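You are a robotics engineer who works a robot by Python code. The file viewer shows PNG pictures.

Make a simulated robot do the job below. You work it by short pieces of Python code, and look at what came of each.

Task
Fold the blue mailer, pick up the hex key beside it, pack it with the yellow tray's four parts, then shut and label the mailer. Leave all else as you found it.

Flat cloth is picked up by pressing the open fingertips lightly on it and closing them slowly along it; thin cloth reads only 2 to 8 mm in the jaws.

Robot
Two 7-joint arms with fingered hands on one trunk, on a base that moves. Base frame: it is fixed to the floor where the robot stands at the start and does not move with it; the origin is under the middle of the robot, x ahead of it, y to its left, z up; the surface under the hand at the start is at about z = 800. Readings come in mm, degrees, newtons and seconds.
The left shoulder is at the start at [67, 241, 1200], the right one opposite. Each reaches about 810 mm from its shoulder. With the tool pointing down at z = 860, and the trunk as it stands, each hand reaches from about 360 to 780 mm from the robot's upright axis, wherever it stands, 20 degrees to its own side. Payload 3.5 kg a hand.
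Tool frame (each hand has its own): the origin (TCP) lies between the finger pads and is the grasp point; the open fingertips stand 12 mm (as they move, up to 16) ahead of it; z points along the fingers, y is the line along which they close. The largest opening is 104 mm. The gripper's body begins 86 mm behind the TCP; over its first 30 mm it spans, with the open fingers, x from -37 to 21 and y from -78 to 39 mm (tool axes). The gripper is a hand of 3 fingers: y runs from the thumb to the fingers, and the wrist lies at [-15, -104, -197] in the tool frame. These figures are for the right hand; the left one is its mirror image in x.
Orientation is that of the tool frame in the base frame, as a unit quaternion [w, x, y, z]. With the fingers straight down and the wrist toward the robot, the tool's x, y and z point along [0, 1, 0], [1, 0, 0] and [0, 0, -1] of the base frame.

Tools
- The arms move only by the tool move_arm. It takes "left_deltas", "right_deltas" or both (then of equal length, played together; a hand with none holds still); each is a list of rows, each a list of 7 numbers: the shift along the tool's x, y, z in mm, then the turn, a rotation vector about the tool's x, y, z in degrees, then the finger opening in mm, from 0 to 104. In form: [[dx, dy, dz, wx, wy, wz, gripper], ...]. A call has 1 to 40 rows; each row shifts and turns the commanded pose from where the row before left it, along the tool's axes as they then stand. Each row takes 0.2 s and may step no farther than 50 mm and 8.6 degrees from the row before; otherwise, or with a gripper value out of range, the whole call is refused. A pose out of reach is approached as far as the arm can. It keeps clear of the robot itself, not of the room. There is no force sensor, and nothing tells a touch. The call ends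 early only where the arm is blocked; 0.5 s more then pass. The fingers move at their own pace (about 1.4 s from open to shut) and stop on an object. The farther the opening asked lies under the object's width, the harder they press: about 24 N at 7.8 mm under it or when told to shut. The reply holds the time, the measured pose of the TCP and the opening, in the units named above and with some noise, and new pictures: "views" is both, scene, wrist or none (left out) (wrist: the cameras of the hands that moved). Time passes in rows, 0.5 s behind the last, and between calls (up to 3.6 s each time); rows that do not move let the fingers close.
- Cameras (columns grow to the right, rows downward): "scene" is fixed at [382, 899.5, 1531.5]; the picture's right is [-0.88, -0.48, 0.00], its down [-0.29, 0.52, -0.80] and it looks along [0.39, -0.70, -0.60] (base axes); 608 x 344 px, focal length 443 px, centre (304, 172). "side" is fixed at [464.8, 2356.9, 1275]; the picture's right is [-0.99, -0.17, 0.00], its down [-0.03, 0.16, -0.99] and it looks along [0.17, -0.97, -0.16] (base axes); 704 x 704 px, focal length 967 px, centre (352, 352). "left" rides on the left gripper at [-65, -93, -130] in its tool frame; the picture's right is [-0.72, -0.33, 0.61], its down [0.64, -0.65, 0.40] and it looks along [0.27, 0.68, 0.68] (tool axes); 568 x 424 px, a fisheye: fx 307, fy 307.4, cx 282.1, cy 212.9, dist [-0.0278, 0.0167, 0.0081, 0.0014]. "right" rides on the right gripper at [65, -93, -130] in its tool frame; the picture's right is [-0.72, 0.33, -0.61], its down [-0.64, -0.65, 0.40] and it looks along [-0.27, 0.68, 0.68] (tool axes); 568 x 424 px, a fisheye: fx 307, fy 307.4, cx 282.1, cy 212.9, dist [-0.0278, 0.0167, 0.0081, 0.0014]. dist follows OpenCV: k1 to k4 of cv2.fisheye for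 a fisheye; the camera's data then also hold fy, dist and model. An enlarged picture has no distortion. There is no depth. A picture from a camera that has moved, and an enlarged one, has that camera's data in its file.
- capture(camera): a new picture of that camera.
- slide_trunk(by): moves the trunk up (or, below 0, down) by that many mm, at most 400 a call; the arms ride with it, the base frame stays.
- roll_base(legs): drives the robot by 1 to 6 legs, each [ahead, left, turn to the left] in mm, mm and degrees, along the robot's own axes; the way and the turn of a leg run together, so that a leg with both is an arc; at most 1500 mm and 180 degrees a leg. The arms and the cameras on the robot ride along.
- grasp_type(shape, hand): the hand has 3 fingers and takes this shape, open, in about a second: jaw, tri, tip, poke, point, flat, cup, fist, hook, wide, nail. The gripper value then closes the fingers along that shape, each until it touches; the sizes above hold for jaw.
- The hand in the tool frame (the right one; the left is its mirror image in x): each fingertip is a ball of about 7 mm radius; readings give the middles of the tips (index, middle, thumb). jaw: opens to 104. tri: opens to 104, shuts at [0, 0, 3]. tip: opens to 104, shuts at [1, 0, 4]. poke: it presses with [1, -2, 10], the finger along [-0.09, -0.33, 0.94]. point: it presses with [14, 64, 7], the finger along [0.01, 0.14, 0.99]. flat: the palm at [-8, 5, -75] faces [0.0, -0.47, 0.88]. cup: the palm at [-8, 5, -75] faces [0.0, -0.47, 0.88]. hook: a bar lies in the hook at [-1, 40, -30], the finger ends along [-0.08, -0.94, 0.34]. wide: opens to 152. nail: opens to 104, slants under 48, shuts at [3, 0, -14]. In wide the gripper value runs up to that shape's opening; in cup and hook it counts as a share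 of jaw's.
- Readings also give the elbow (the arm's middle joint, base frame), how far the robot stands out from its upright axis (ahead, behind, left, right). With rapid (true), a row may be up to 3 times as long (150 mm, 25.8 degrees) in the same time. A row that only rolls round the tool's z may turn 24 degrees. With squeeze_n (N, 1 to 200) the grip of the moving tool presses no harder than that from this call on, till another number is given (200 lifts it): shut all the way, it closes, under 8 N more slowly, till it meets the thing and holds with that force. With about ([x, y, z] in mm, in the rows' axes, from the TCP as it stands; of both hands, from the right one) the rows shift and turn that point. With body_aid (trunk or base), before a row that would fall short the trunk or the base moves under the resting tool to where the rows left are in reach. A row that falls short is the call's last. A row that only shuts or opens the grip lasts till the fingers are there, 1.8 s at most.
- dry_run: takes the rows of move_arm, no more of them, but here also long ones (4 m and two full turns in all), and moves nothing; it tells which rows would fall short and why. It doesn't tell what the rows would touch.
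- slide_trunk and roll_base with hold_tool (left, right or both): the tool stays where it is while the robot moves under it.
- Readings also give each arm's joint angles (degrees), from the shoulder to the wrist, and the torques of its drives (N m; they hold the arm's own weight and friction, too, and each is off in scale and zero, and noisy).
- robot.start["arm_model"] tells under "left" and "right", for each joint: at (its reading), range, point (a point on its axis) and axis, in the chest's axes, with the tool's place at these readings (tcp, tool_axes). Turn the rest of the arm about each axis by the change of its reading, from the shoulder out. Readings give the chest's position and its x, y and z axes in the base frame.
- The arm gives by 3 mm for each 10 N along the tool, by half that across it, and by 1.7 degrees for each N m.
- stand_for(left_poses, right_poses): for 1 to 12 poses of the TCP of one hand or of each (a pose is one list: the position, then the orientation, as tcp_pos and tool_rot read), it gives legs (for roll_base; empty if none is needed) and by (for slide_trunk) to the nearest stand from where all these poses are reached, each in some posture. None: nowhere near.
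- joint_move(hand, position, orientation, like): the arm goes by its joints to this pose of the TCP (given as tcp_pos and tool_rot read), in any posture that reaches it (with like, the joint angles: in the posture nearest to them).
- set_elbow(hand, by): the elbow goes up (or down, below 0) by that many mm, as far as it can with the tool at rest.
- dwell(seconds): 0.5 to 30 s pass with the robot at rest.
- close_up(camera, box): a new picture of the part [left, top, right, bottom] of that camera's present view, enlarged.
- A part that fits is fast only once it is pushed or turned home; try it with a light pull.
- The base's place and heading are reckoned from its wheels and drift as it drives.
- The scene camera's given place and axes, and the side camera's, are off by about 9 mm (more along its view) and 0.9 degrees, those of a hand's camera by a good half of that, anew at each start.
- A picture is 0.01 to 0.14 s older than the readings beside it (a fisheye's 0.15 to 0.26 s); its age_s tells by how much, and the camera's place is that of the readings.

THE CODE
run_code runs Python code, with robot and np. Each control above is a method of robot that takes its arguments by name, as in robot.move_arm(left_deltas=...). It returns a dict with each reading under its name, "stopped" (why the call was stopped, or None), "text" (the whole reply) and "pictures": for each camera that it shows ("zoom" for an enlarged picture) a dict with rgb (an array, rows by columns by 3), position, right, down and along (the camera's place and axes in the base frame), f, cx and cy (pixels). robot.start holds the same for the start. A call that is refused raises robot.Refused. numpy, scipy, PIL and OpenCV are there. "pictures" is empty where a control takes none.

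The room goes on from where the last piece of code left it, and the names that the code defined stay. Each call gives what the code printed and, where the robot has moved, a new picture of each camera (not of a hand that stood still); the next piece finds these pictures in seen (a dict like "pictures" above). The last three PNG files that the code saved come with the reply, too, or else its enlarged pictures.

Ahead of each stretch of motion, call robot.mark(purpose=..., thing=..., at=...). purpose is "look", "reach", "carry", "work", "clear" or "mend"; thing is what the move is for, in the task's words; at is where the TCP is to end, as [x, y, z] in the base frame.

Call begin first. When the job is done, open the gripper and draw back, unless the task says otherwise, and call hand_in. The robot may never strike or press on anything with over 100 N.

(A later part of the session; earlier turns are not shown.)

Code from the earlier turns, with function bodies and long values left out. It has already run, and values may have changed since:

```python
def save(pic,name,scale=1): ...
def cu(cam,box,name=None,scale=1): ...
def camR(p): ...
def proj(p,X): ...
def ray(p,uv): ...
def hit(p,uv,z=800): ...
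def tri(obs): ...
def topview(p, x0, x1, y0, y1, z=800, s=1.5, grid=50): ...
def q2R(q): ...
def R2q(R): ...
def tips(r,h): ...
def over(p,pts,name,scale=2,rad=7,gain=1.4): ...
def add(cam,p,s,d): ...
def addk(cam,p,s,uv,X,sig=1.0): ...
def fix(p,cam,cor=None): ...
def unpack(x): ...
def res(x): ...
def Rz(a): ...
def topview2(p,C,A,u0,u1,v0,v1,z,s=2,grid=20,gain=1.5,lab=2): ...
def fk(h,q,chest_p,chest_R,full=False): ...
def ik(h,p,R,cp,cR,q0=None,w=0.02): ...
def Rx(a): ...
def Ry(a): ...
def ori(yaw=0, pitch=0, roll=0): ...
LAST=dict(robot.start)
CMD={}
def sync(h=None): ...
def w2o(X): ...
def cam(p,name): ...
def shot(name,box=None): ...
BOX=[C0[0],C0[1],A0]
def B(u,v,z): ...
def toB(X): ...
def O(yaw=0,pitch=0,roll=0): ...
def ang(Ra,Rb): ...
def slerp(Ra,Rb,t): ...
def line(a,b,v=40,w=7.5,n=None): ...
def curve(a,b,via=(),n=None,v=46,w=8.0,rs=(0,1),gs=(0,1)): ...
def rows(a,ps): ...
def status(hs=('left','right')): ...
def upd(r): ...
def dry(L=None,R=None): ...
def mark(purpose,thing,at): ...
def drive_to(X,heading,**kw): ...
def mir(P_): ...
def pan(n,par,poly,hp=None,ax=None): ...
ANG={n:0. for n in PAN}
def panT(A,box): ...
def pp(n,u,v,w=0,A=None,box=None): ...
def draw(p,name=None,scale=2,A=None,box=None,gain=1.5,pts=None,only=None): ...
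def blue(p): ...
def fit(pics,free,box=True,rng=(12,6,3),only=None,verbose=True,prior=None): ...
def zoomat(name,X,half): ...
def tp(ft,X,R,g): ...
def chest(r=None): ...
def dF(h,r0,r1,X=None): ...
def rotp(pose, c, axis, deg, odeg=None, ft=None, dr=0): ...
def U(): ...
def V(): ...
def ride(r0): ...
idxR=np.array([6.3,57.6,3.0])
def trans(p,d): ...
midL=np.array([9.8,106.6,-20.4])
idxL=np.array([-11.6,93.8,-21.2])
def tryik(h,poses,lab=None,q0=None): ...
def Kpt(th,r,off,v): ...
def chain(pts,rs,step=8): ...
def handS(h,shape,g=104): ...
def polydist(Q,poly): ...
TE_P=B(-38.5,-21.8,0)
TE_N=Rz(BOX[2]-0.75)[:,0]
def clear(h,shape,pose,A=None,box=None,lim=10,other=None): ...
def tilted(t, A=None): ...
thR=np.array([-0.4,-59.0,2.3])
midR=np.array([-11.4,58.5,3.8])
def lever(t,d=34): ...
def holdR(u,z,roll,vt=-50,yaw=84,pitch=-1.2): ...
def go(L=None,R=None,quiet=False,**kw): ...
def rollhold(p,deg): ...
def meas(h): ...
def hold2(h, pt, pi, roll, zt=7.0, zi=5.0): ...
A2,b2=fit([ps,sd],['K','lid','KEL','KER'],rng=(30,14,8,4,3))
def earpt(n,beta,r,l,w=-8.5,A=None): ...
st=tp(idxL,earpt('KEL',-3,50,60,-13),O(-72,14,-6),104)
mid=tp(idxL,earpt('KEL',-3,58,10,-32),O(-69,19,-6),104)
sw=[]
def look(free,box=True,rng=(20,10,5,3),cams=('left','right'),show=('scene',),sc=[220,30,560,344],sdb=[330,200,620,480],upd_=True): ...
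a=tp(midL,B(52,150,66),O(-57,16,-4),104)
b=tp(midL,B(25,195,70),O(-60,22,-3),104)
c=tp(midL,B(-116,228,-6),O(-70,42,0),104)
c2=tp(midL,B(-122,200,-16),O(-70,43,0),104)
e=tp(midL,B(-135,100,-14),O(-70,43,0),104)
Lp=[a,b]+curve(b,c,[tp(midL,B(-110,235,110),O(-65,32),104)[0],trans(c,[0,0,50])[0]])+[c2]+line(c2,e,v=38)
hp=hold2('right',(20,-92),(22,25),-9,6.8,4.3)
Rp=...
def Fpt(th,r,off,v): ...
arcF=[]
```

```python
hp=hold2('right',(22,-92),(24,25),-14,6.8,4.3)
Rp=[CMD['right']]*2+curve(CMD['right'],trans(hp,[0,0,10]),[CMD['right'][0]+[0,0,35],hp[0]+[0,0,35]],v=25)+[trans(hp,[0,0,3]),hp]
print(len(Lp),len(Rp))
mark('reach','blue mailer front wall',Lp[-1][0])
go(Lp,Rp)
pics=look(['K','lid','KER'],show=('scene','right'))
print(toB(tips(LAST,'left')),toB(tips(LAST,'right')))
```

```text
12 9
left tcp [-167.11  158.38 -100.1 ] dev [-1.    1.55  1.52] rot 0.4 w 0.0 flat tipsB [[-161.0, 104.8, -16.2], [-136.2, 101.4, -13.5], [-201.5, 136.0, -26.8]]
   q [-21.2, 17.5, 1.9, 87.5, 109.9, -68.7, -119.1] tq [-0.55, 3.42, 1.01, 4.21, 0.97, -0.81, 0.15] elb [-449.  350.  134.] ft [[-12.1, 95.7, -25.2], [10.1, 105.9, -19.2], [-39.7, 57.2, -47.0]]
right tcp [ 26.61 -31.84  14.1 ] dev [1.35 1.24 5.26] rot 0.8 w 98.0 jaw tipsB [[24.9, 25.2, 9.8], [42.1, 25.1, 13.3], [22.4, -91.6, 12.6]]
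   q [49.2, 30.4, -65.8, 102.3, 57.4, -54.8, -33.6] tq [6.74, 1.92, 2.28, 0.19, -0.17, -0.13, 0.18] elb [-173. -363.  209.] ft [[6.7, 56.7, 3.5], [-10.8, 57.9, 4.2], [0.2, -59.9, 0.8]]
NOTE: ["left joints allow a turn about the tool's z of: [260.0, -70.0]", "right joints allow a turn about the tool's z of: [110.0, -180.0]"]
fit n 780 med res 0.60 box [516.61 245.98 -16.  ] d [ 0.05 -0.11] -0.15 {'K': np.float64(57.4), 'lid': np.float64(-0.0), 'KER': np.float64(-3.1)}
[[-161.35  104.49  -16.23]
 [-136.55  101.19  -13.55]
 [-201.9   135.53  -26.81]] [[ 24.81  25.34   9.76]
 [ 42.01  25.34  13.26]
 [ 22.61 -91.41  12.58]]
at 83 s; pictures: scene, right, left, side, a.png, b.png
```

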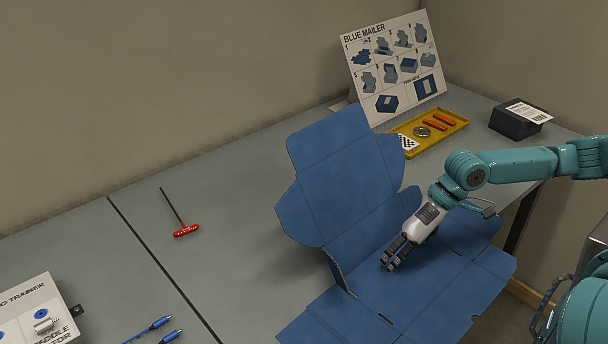

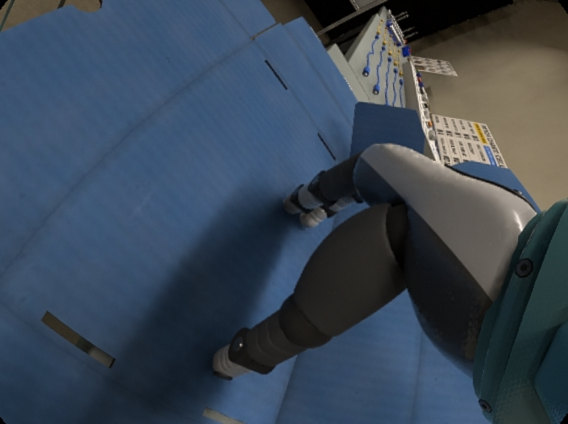

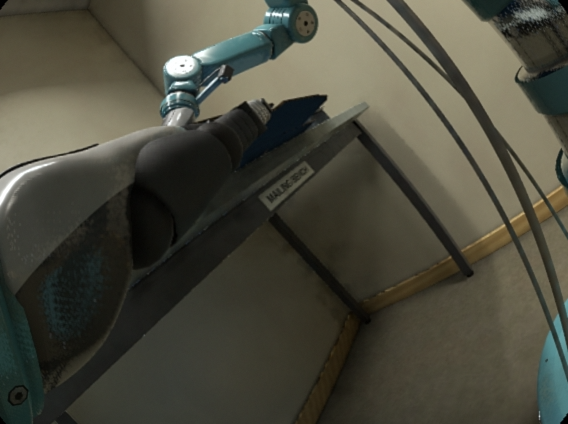

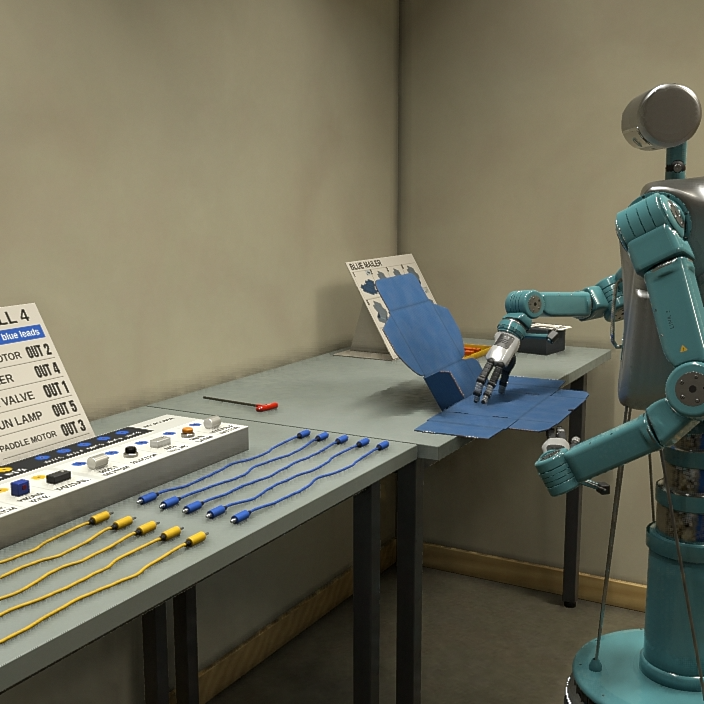

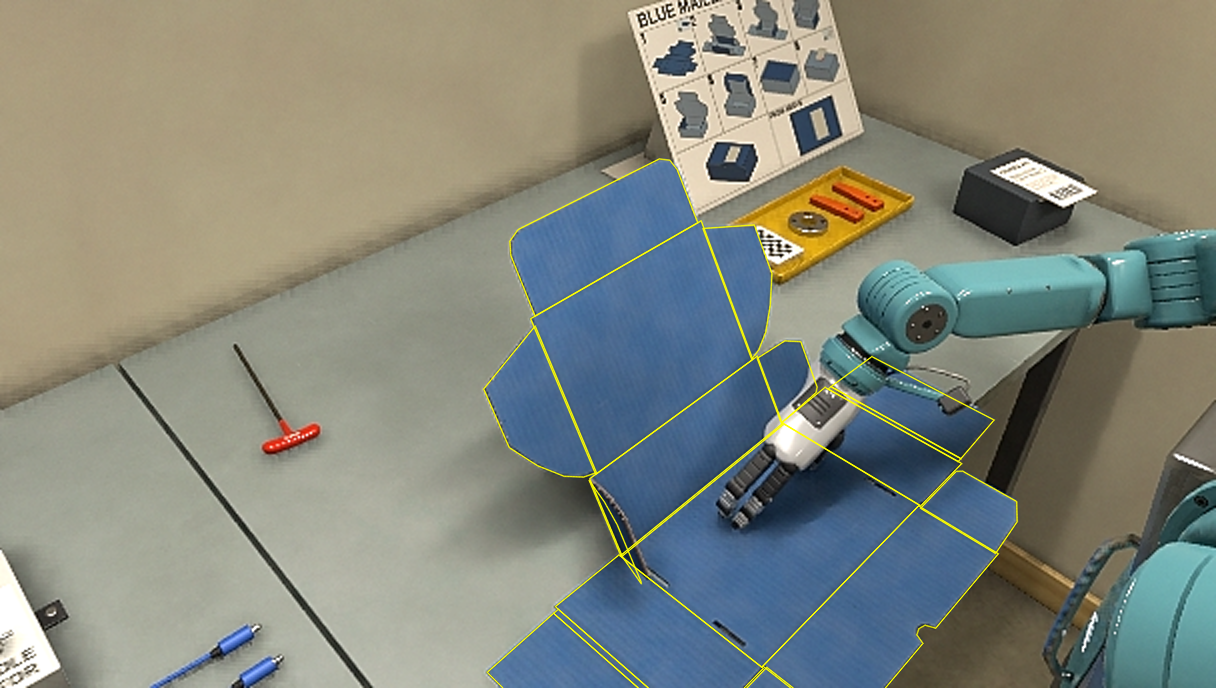

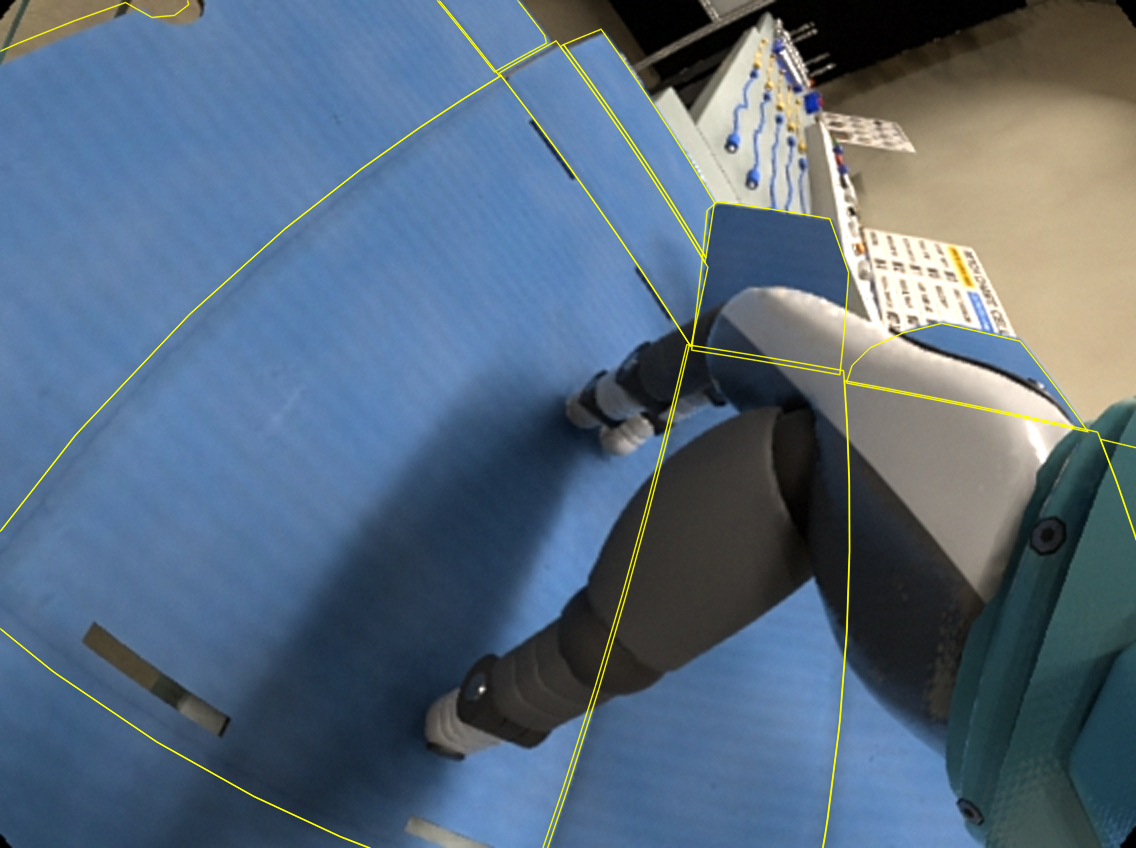

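```python
ANG.update(KEL=75)
mark('work','blue mailer front wall',arcF[-1][0])
go(arcF)
ANG.update(F=125)
pics=look(['K','F'],show=('scene','side','right'),upd_=False)
```

```text
left tcp [-100.93  172.68   -2.4 ] dev [0.96 0.03 1.92] rot 1.1 w 0.0 flat tipsB [[-75.4, 96.1, 56.1], [-47.6, 94.5, 63.4], [-120.1, 122.4, 62.1]]
   q [-21.0, 30.1, -0.1, 124.3, 73.7, -53.5, -60.1] tq [3.74, 4.03, 2.28, 5.85, 0.76, 2.05, 0.51] elb [-433.  408.  158.] ft [[-12.1, 95.7, -25.2], [11.9, 111.5, -26.6], [-39.7, 57.2, -47.0]]
NOTE: ["left joints allow a turn about the tool's z of: [250.0, -50.0]"]
fit n 1196 med res 0.71 box [544.9  244.89 -28.02] d [27.49  6.75] -12.02 {'K': np.float64(56.0), 'F': np.float64(90.6)}
at 86 s; pictures: scene, right, left, side, a.png, b.png, c.png
```

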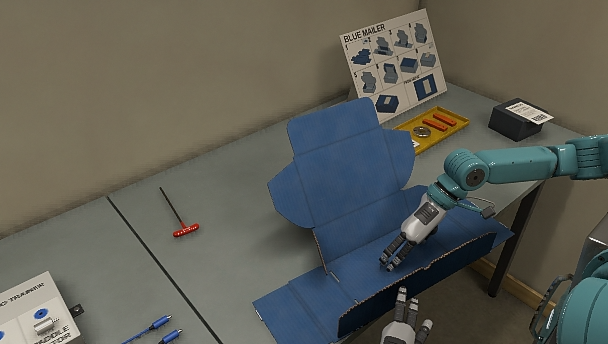

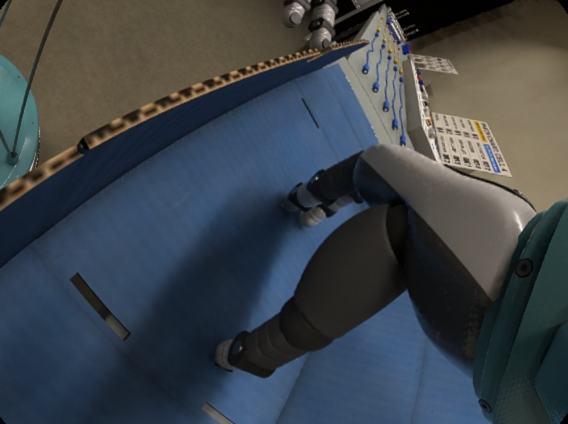

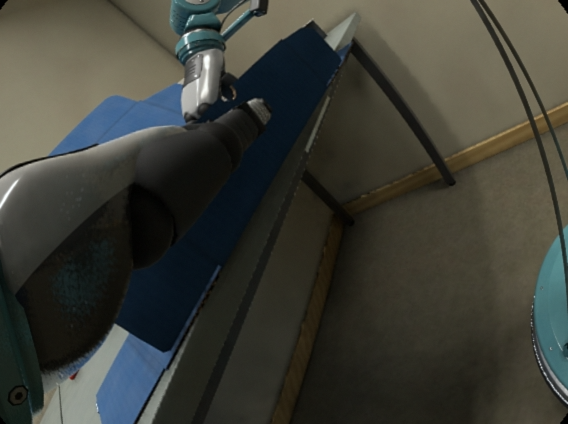

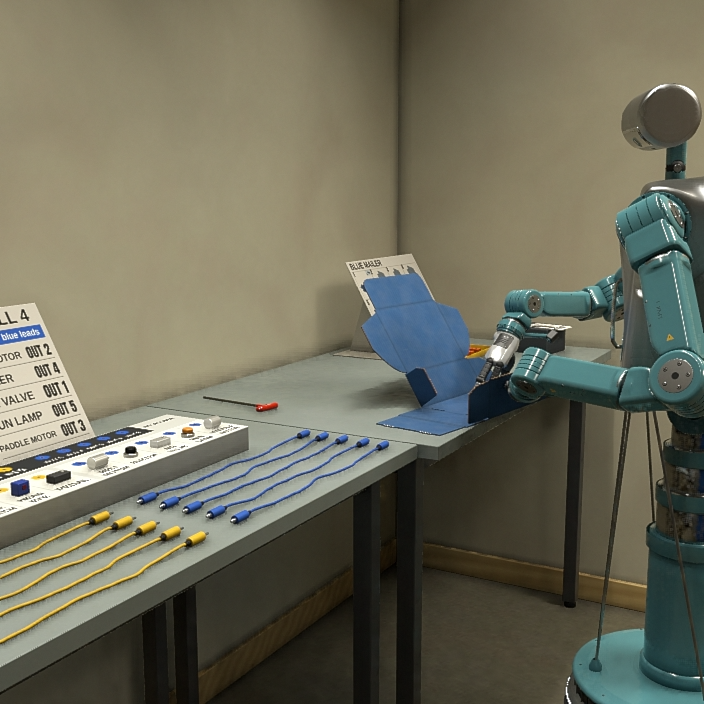

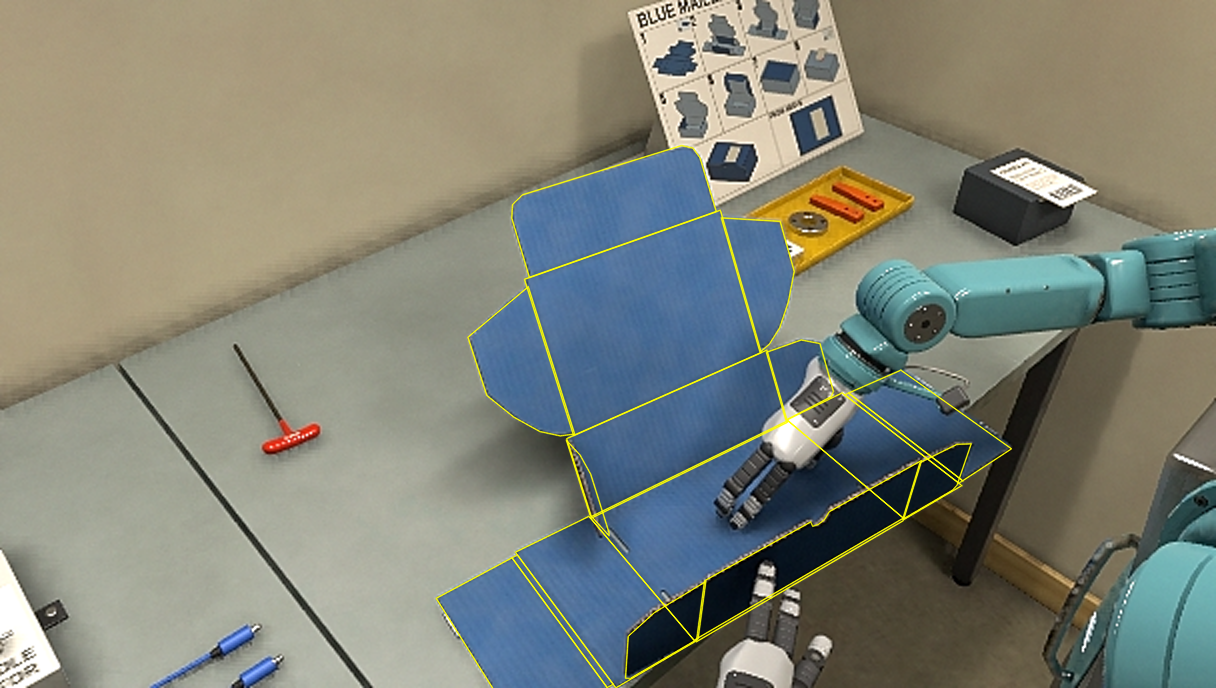

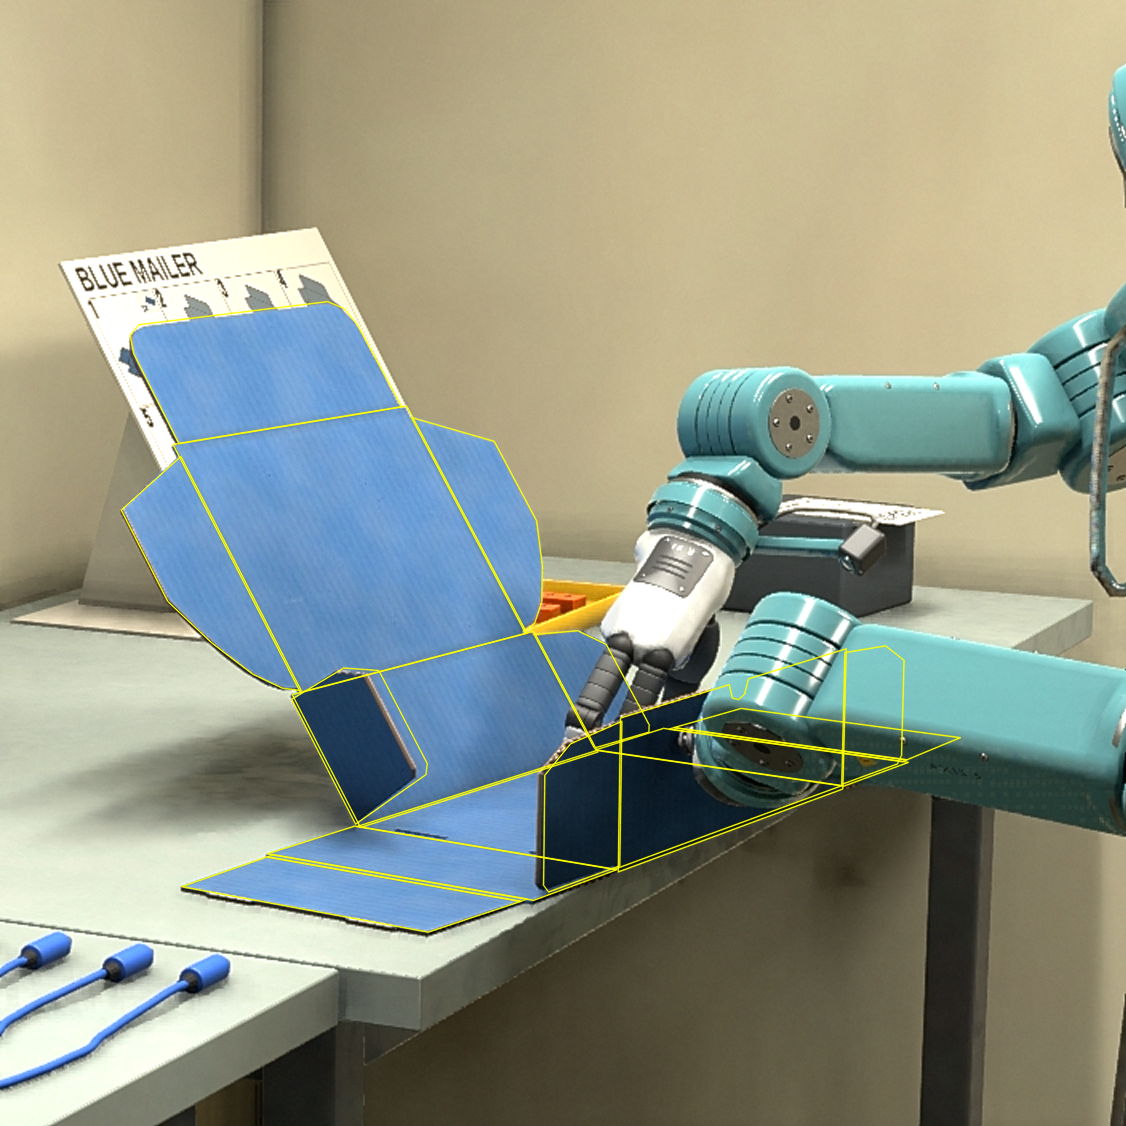

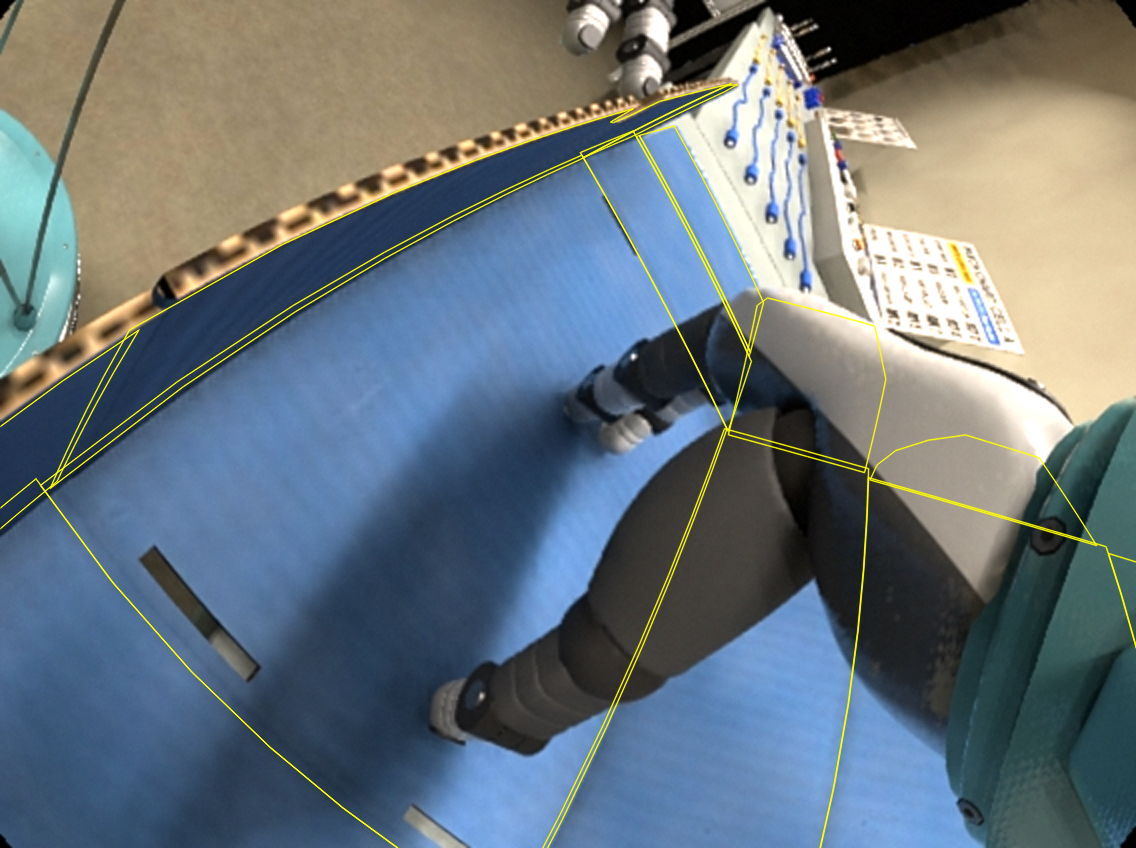

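```python
BOX[:]=[544.9,244.89,-28.02]; ANG.update(K=56,F=90.6,KEL=66)
pics=look(['K','F'],show=('side',))
status()
print('table edge u at v=',[(v,round(float(-((B(0,v,0)-TE_P)@TE_N)/(U()@TE_N)),1)) for v in(-300,-130,0,130,300)])
hp=rollhold(CMD['right'],9); hp=trans(hp,[0,0,-4.5])
print(toB(hp[0]+hp[1]@idxR),toB(hp[0]+hp[1]@midR),toB(hp[0]+hp[1]@thR))
for th in(120,125,130): print(th,clear('right','jaw',trans(hp,[0,0,8]),dict(ANG,F=th),lim=15))
midLd=np.array([11.5,110.5,-25.5])
arcF=[]
for th,v,yw,pi in ((97,58,-52,21),(106,50,-54,21),(115,48,-55,20),(122,48,-55,19),(127,48,-55,18)):
    p=tp(midLd,Fpt(th,68,8.5,v),O(yw,pi,0),104); arcF.append(p); print(th,clear('left','flat',p,dict(ANG,F=th),lim=8,other=('right','jaw',hp)))
d=dry([CMD['left']]*3+arcF,line(CMD['right'],hp,n=3))
```

```text
fit n 1190 med res 0.64 box [545.64 244.17 -28.47] d [ 0.99 -0.28] -0.45 {'K': np.float64(55.8), 'F': np.float64(85.3)}
left tcp [-162.21  134.57   -2.4 ] dev [0.93 0.24 1.92] rot 1.1 w 0.0 flat tipsB [[-120.8, 65.3, 56.1], [-93.3, 69.7, 63.4], [-170.0, 81.4, 62.1]]
   q [-21.0, 30.1, -0.1, 124.3, 73.7, -53.5, -60.1] tq [3.74, 4.03, 2.28, 5.85, 0.76, 2.05, 0.51] elb [-537.  293.  158.] ft [[-12.1, 95.7, -25.2], [11.9, 111.5, -26.6], [-39.7, 57.2, -47.0]]
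right tcp [  9.86 -36.94  13.7 ] dev [4.43 1.97 4.86] rot 0.5 w 93.1 jaw tipsB [[-6.1, 19.9, 9.6], [12.3, 23.1, 12.9], [17.5, -92.2, 12.7]]
   q [49.4, 30.1, -65.8, 102.1, 56.7, -55.1, -33.0] tq [4.85, 2.6, 0.99, 0.95, 0.73, -0.83, 0.23] elb [-114. -406.  208.] ft [[8.3, 58.5, 2.6], [-10.6, 59.0, 3.9], [0.7, -55.8, 0.5]]
table edge u at v= [(-300, -7.3), (-130, -34.7), (0, -55.7), (130, -76.7), (300, -104.1)]
[-7.32 17.47 -0.19] [10.06 20.96  0.55] [ 16.24 -96.89   2.3 ]
120 {'mid:base': -1.7, 'mid:table': 1.3, 'idx:base': -2.2, 'idx:table': 0.8, 'thb:base': -0.4, 'thb:table': 2.6}
125 {'mid:base': -1.7, 'mid:table': 1.3, 'idx:base': -2.2, 'idx:F': 12.5, 'idx:table': 0.8, 'thb:base': -0.4, 'thb:table': 2.6}
130 {'palm:F': 14.4, 'mid:base': -1.7, 'mid:table': 1.3, 'idx:base': -2.2, 'idx:F': 8.1, 'idx:table': 0.8, 'thb:base': -0.4, 'thb:table': 2.6}
97 {'mid:F': 1.7}
106 {'mid:F': 0.6}
115 {'mid:F': -0.3}
122 {'mid:F': -1.1}
127 {'mid:F': -1.6}
dry 8 rows: every row is in reach
left fingertips at the last pose, as now bent (base frame): [[502.0, 321.0, 857.0], [526.0, 313.0, 857.0], [470.0, 361.0, 865.0]]
right fingertips at the last pose, as now bent (base frame): [[547.0, 256.0, 796.0], [565.0, 258.0, 798.0], [513.0, 155.0, 800.0]]
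at 90 s; pictures: scene, side, a.png
```

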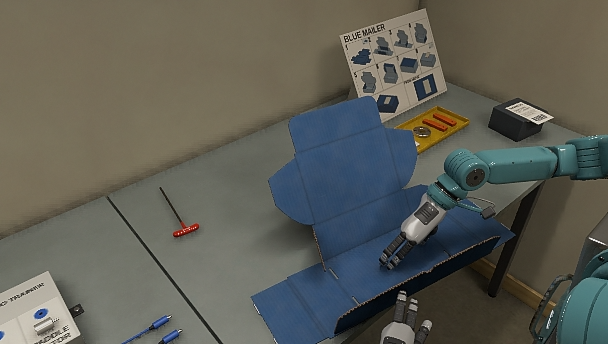

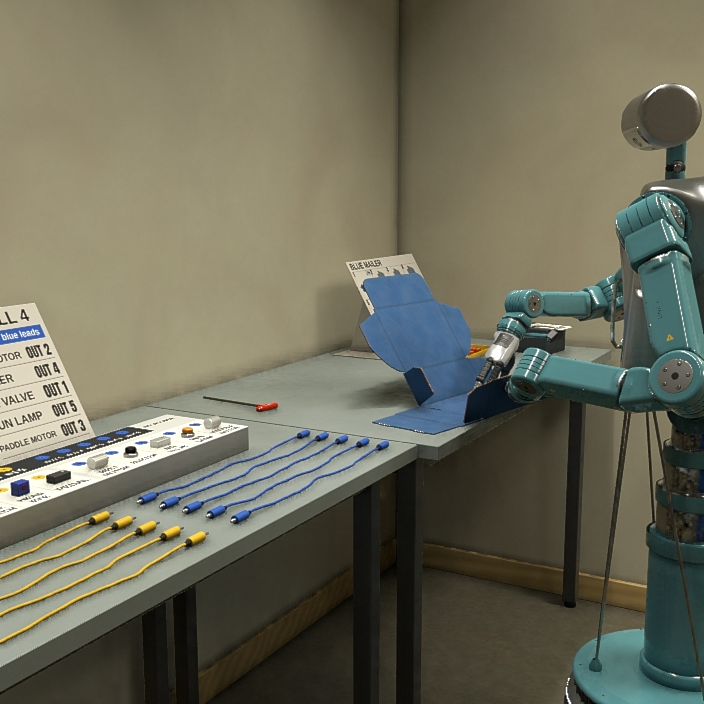

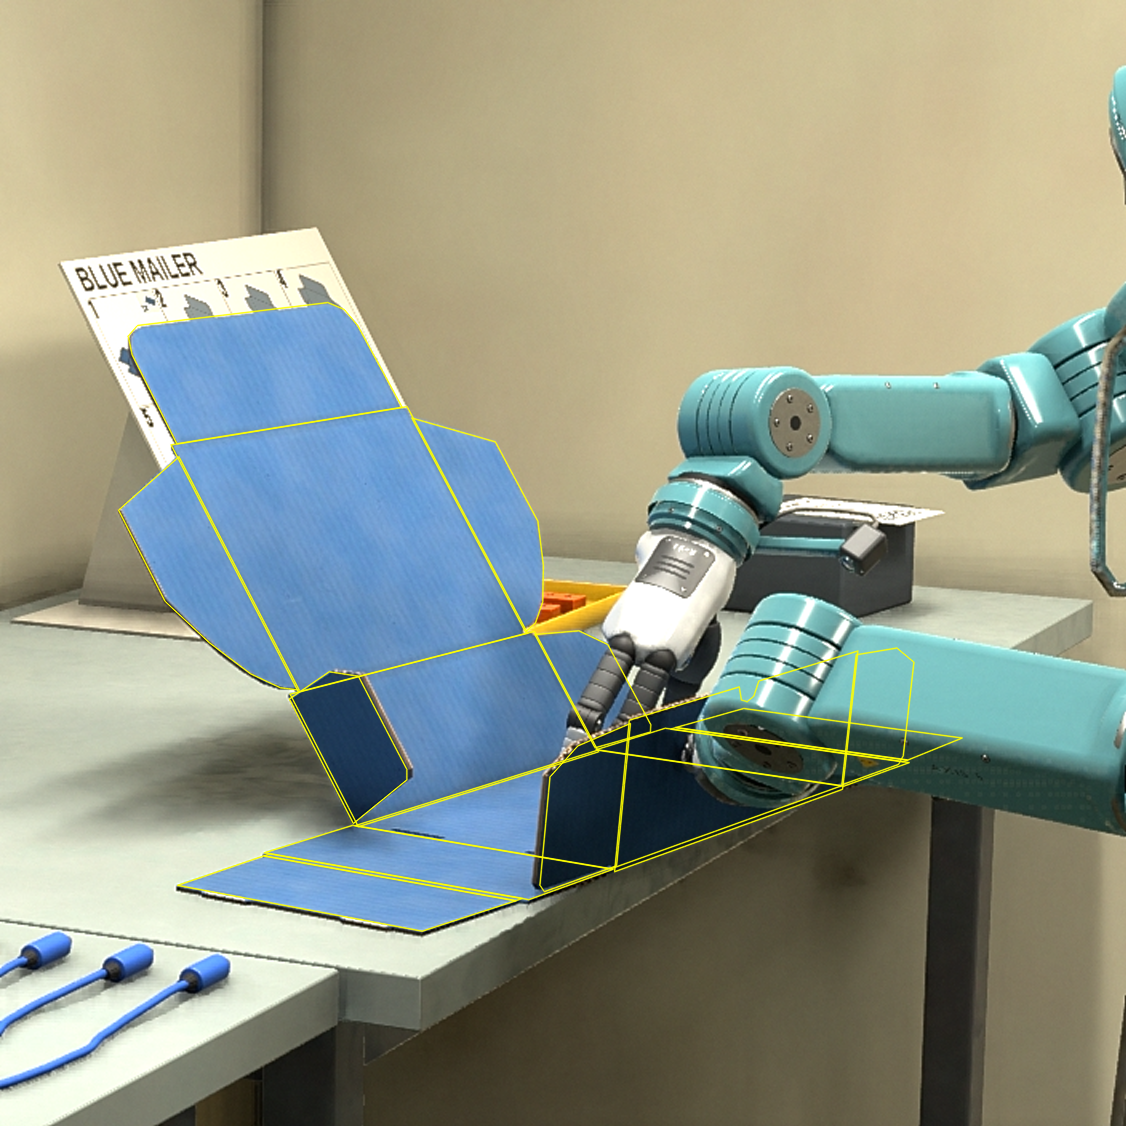

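```python
mark('work','blue mailer front wall',arcF[-1][0])
go([CMD['left']]*3+arcF,line(CMD['right'],hp,n=3))
ANG.update(F=120)
pics=look(['K','F'],show=('scene','side','right'))
```

```text
left tcp [-113.67  121.2     4.6 ] dev [-1.12  0.16  2.08] rot 1.0 w 0.0 flat tipsB [[-77.4, 46.0, 59.0], [-51.3, 47.1, 61.3], [-124.8, 66.2, 67.1]]
   q [-4.9, 30.4, -8.5, 118.9, 69.4, -60.7, -53.2] tq [6.08, 3.7, 2.4, 5.45, 0.42, 1.6, 0.43] elb [-467.  300.  138.] ft [[-12.1, 95.7, -25.2], [10.1, 109.4, -22.8], [-39.7, 57.2, -47.0]]
right tcp [  9.52 -33.6   14.2 ] dev [ 2.49  4.99 10.26] rot 2.0 w 101.1 jaw tipsB [[-3.3, 16.4, 9.7], [13.5, 25.9, 12.5], [18.3, -92.8, 10.0]]
   q [51.9, 27.5, -64.4, 94.5, 68.8, -58.6, -37.2] tq [2.76, 3.84, -1.64, -1.7, -0.46, -2.13, -0.04] elb [-105. -389.  212.] ft [[6.2, 51.2, 5.2], [-11.9, 58.3, 4.1], [-0.2, -59.9, 2.8]]
NOTE: ["left joints allow a turn about the tool's z of: [250.0, -60.0]", "right joints allow a turn about the tool's z of: [130.0, -150.0]"]
fit n 1254 med res 0.68 box [548.26 241.18 -29.89] d [ 3.73 -1.38] -1.42 {'K': np.float64(55.8), 'F': np.float64(119.6)}
at 92 s; pictures: scene, right, left, side, a.png, b.png, c.png
```

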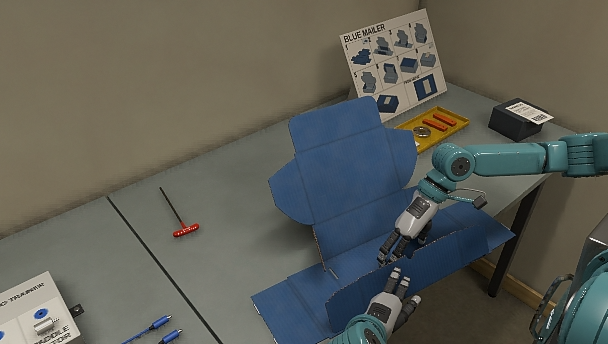

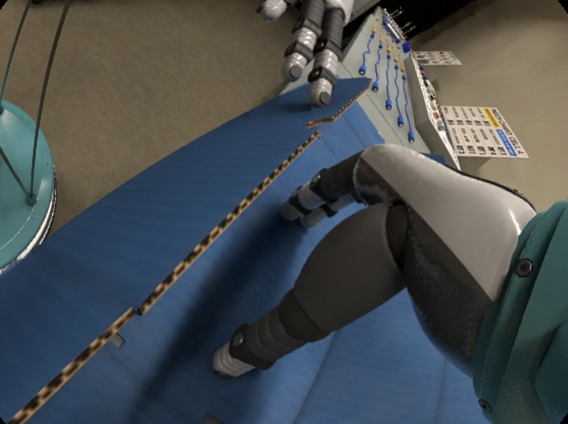

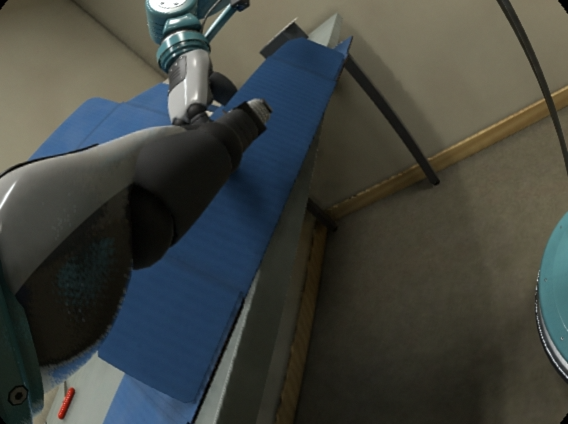

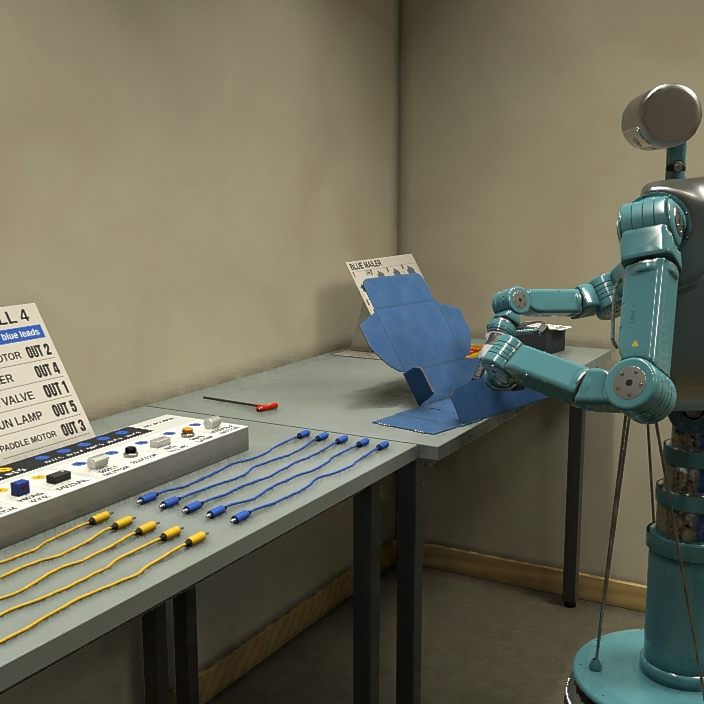

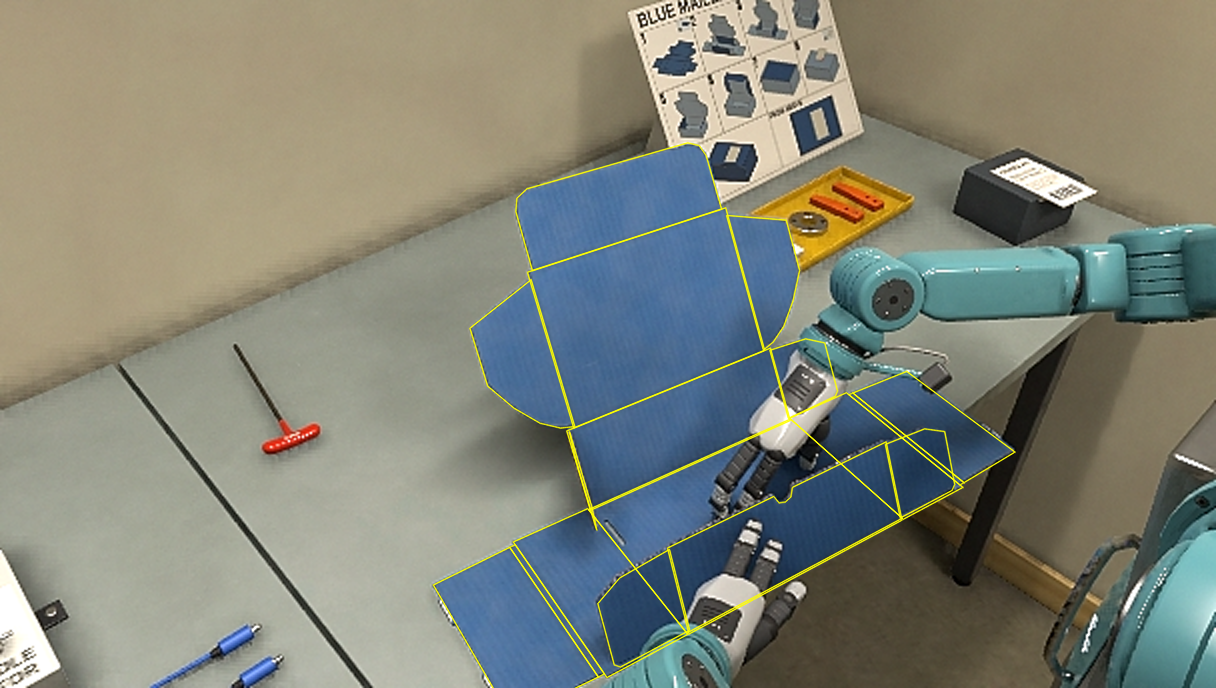

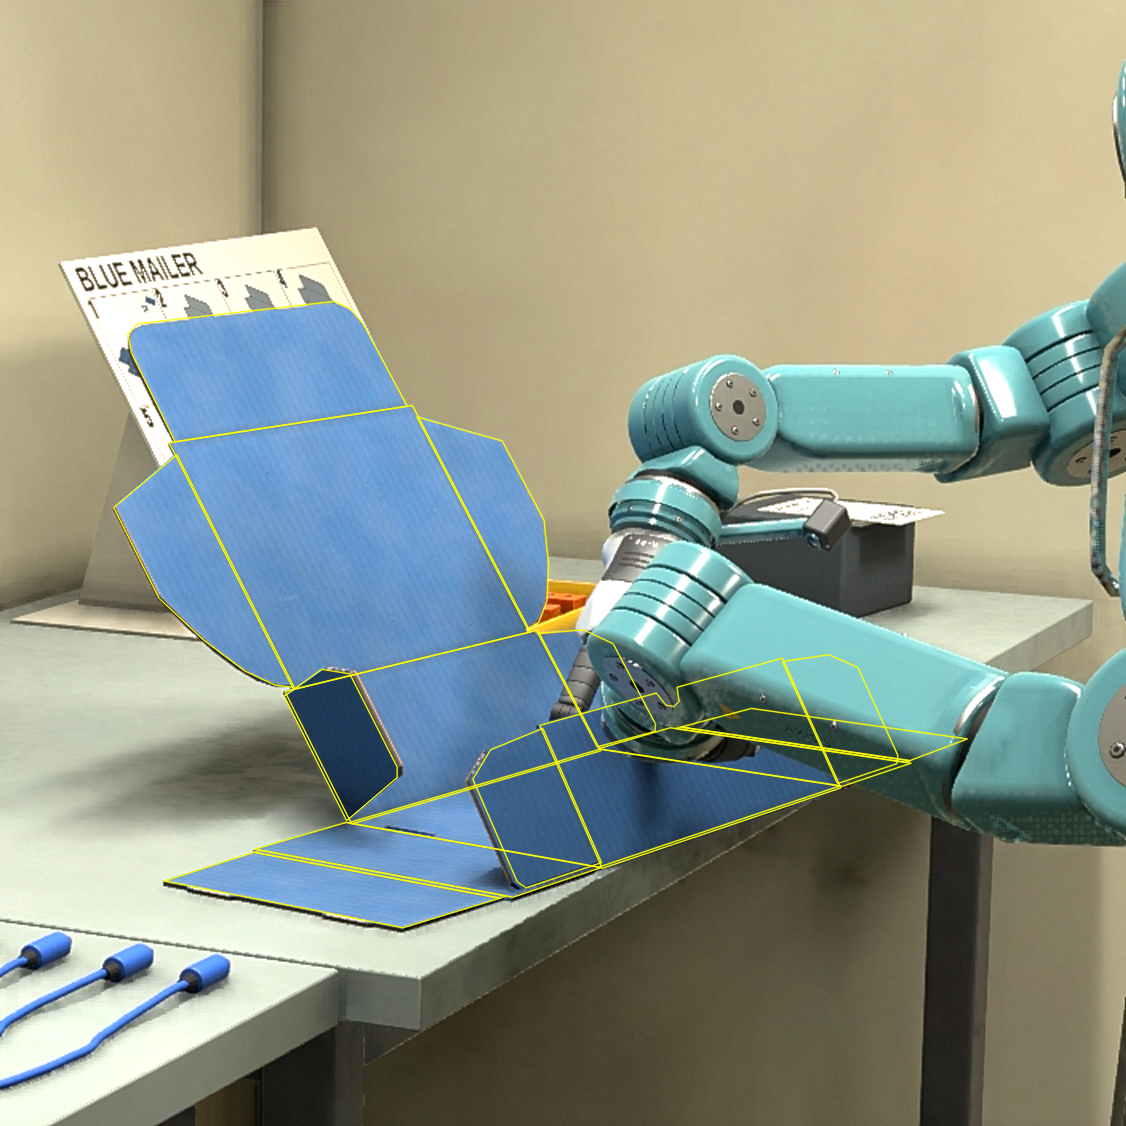

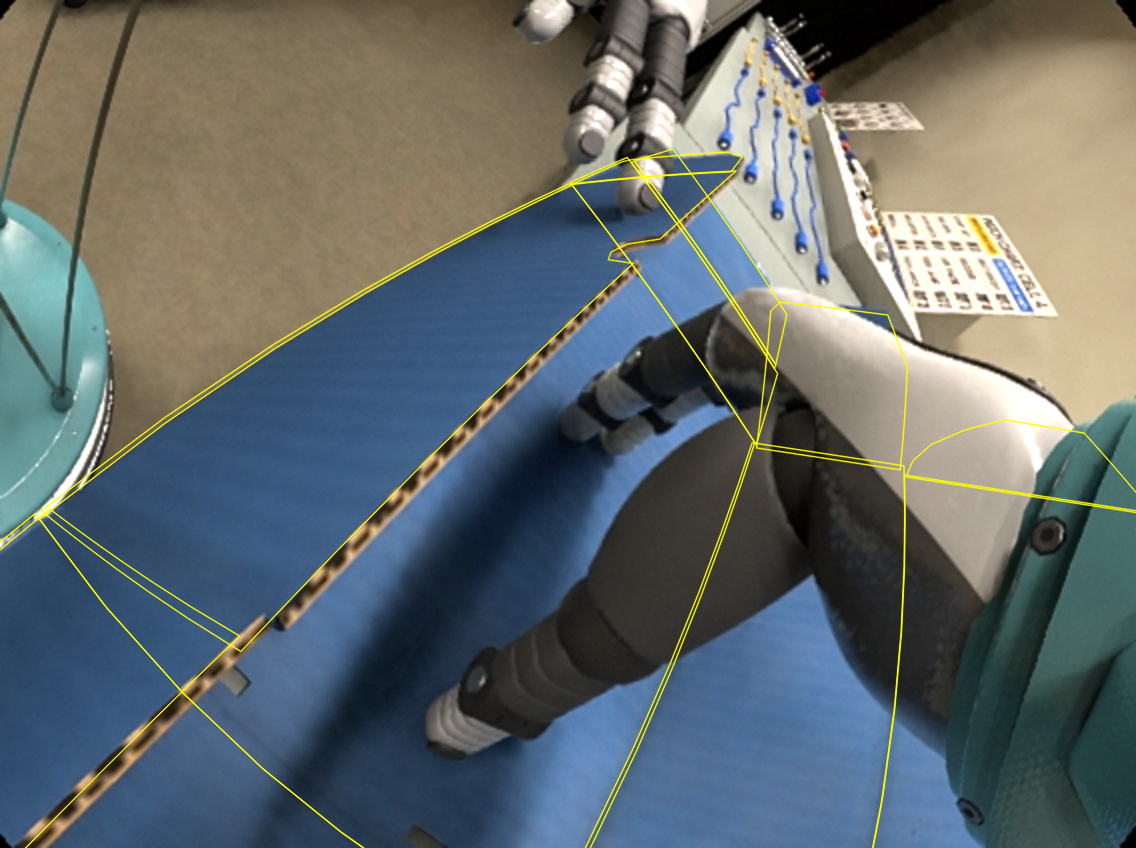

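```python
P1=[tp(midLd,Fpt(th,68,8.5,v),O(-55,pi,0),104) for th,v,pi in((127,47,18),(118,50,19),(103,58,20),(88,72,22),(73,95,24))]
P1+=[tp(midL,Fpt(60,58,12,135),O(-55,25,0),104),tp(midL,Fpt(56,52,12,178),O(-55,25,0),104)]
for p in P1[-3:]: print(clear('left','flat',p,dict(ANG,F=65),lim=6))
mark('work','blue mailer front wall',P1[-1][0])
go(P1)
ANG.update(F=66)
pics=look(['K','F','FEL','FER'],show=('scene','side','right'))
```

```text
{'mid:F': -4.9}
{}
{}
left tcp [-177.41  247.31  -23.7 ] dev [1.62 2.85 1.94] rot 0.8 w 0.0 flat tipsB [[-144.9, 178.1, 40.3], [-118.8, 181.2, 40.4], [-192.6, 198.9, 43.3]]
   q [-16.3, 38.0, 10.1, 100.5, 103.3, -66.9, -88.6] tq [3.33, 8.1, 2.45, 4.62, 0.86, 0.09, 0.23] elb [-529.  324.  174.] ft [[-12.1, 95.7, -25.2], [11.2, 106.7, -20.0], [-39.7, 57.2, -47.0]]
NOTE: ["left joints allow a turn about the tool's z of: [140.0, -100.0]"]
fit n 1087 med res 0.64 box [548.05 240.34 -29.85] d [ 0.23 -0.83] 0.04 {'K': np.float64(55.7), 'F': np.float64(59.9), 'FEL': np.float64(1.4), 'FER': np.float64(1.1)}
at 94 s; pictures: scene, left, side, a.png, b.png, c.png
```

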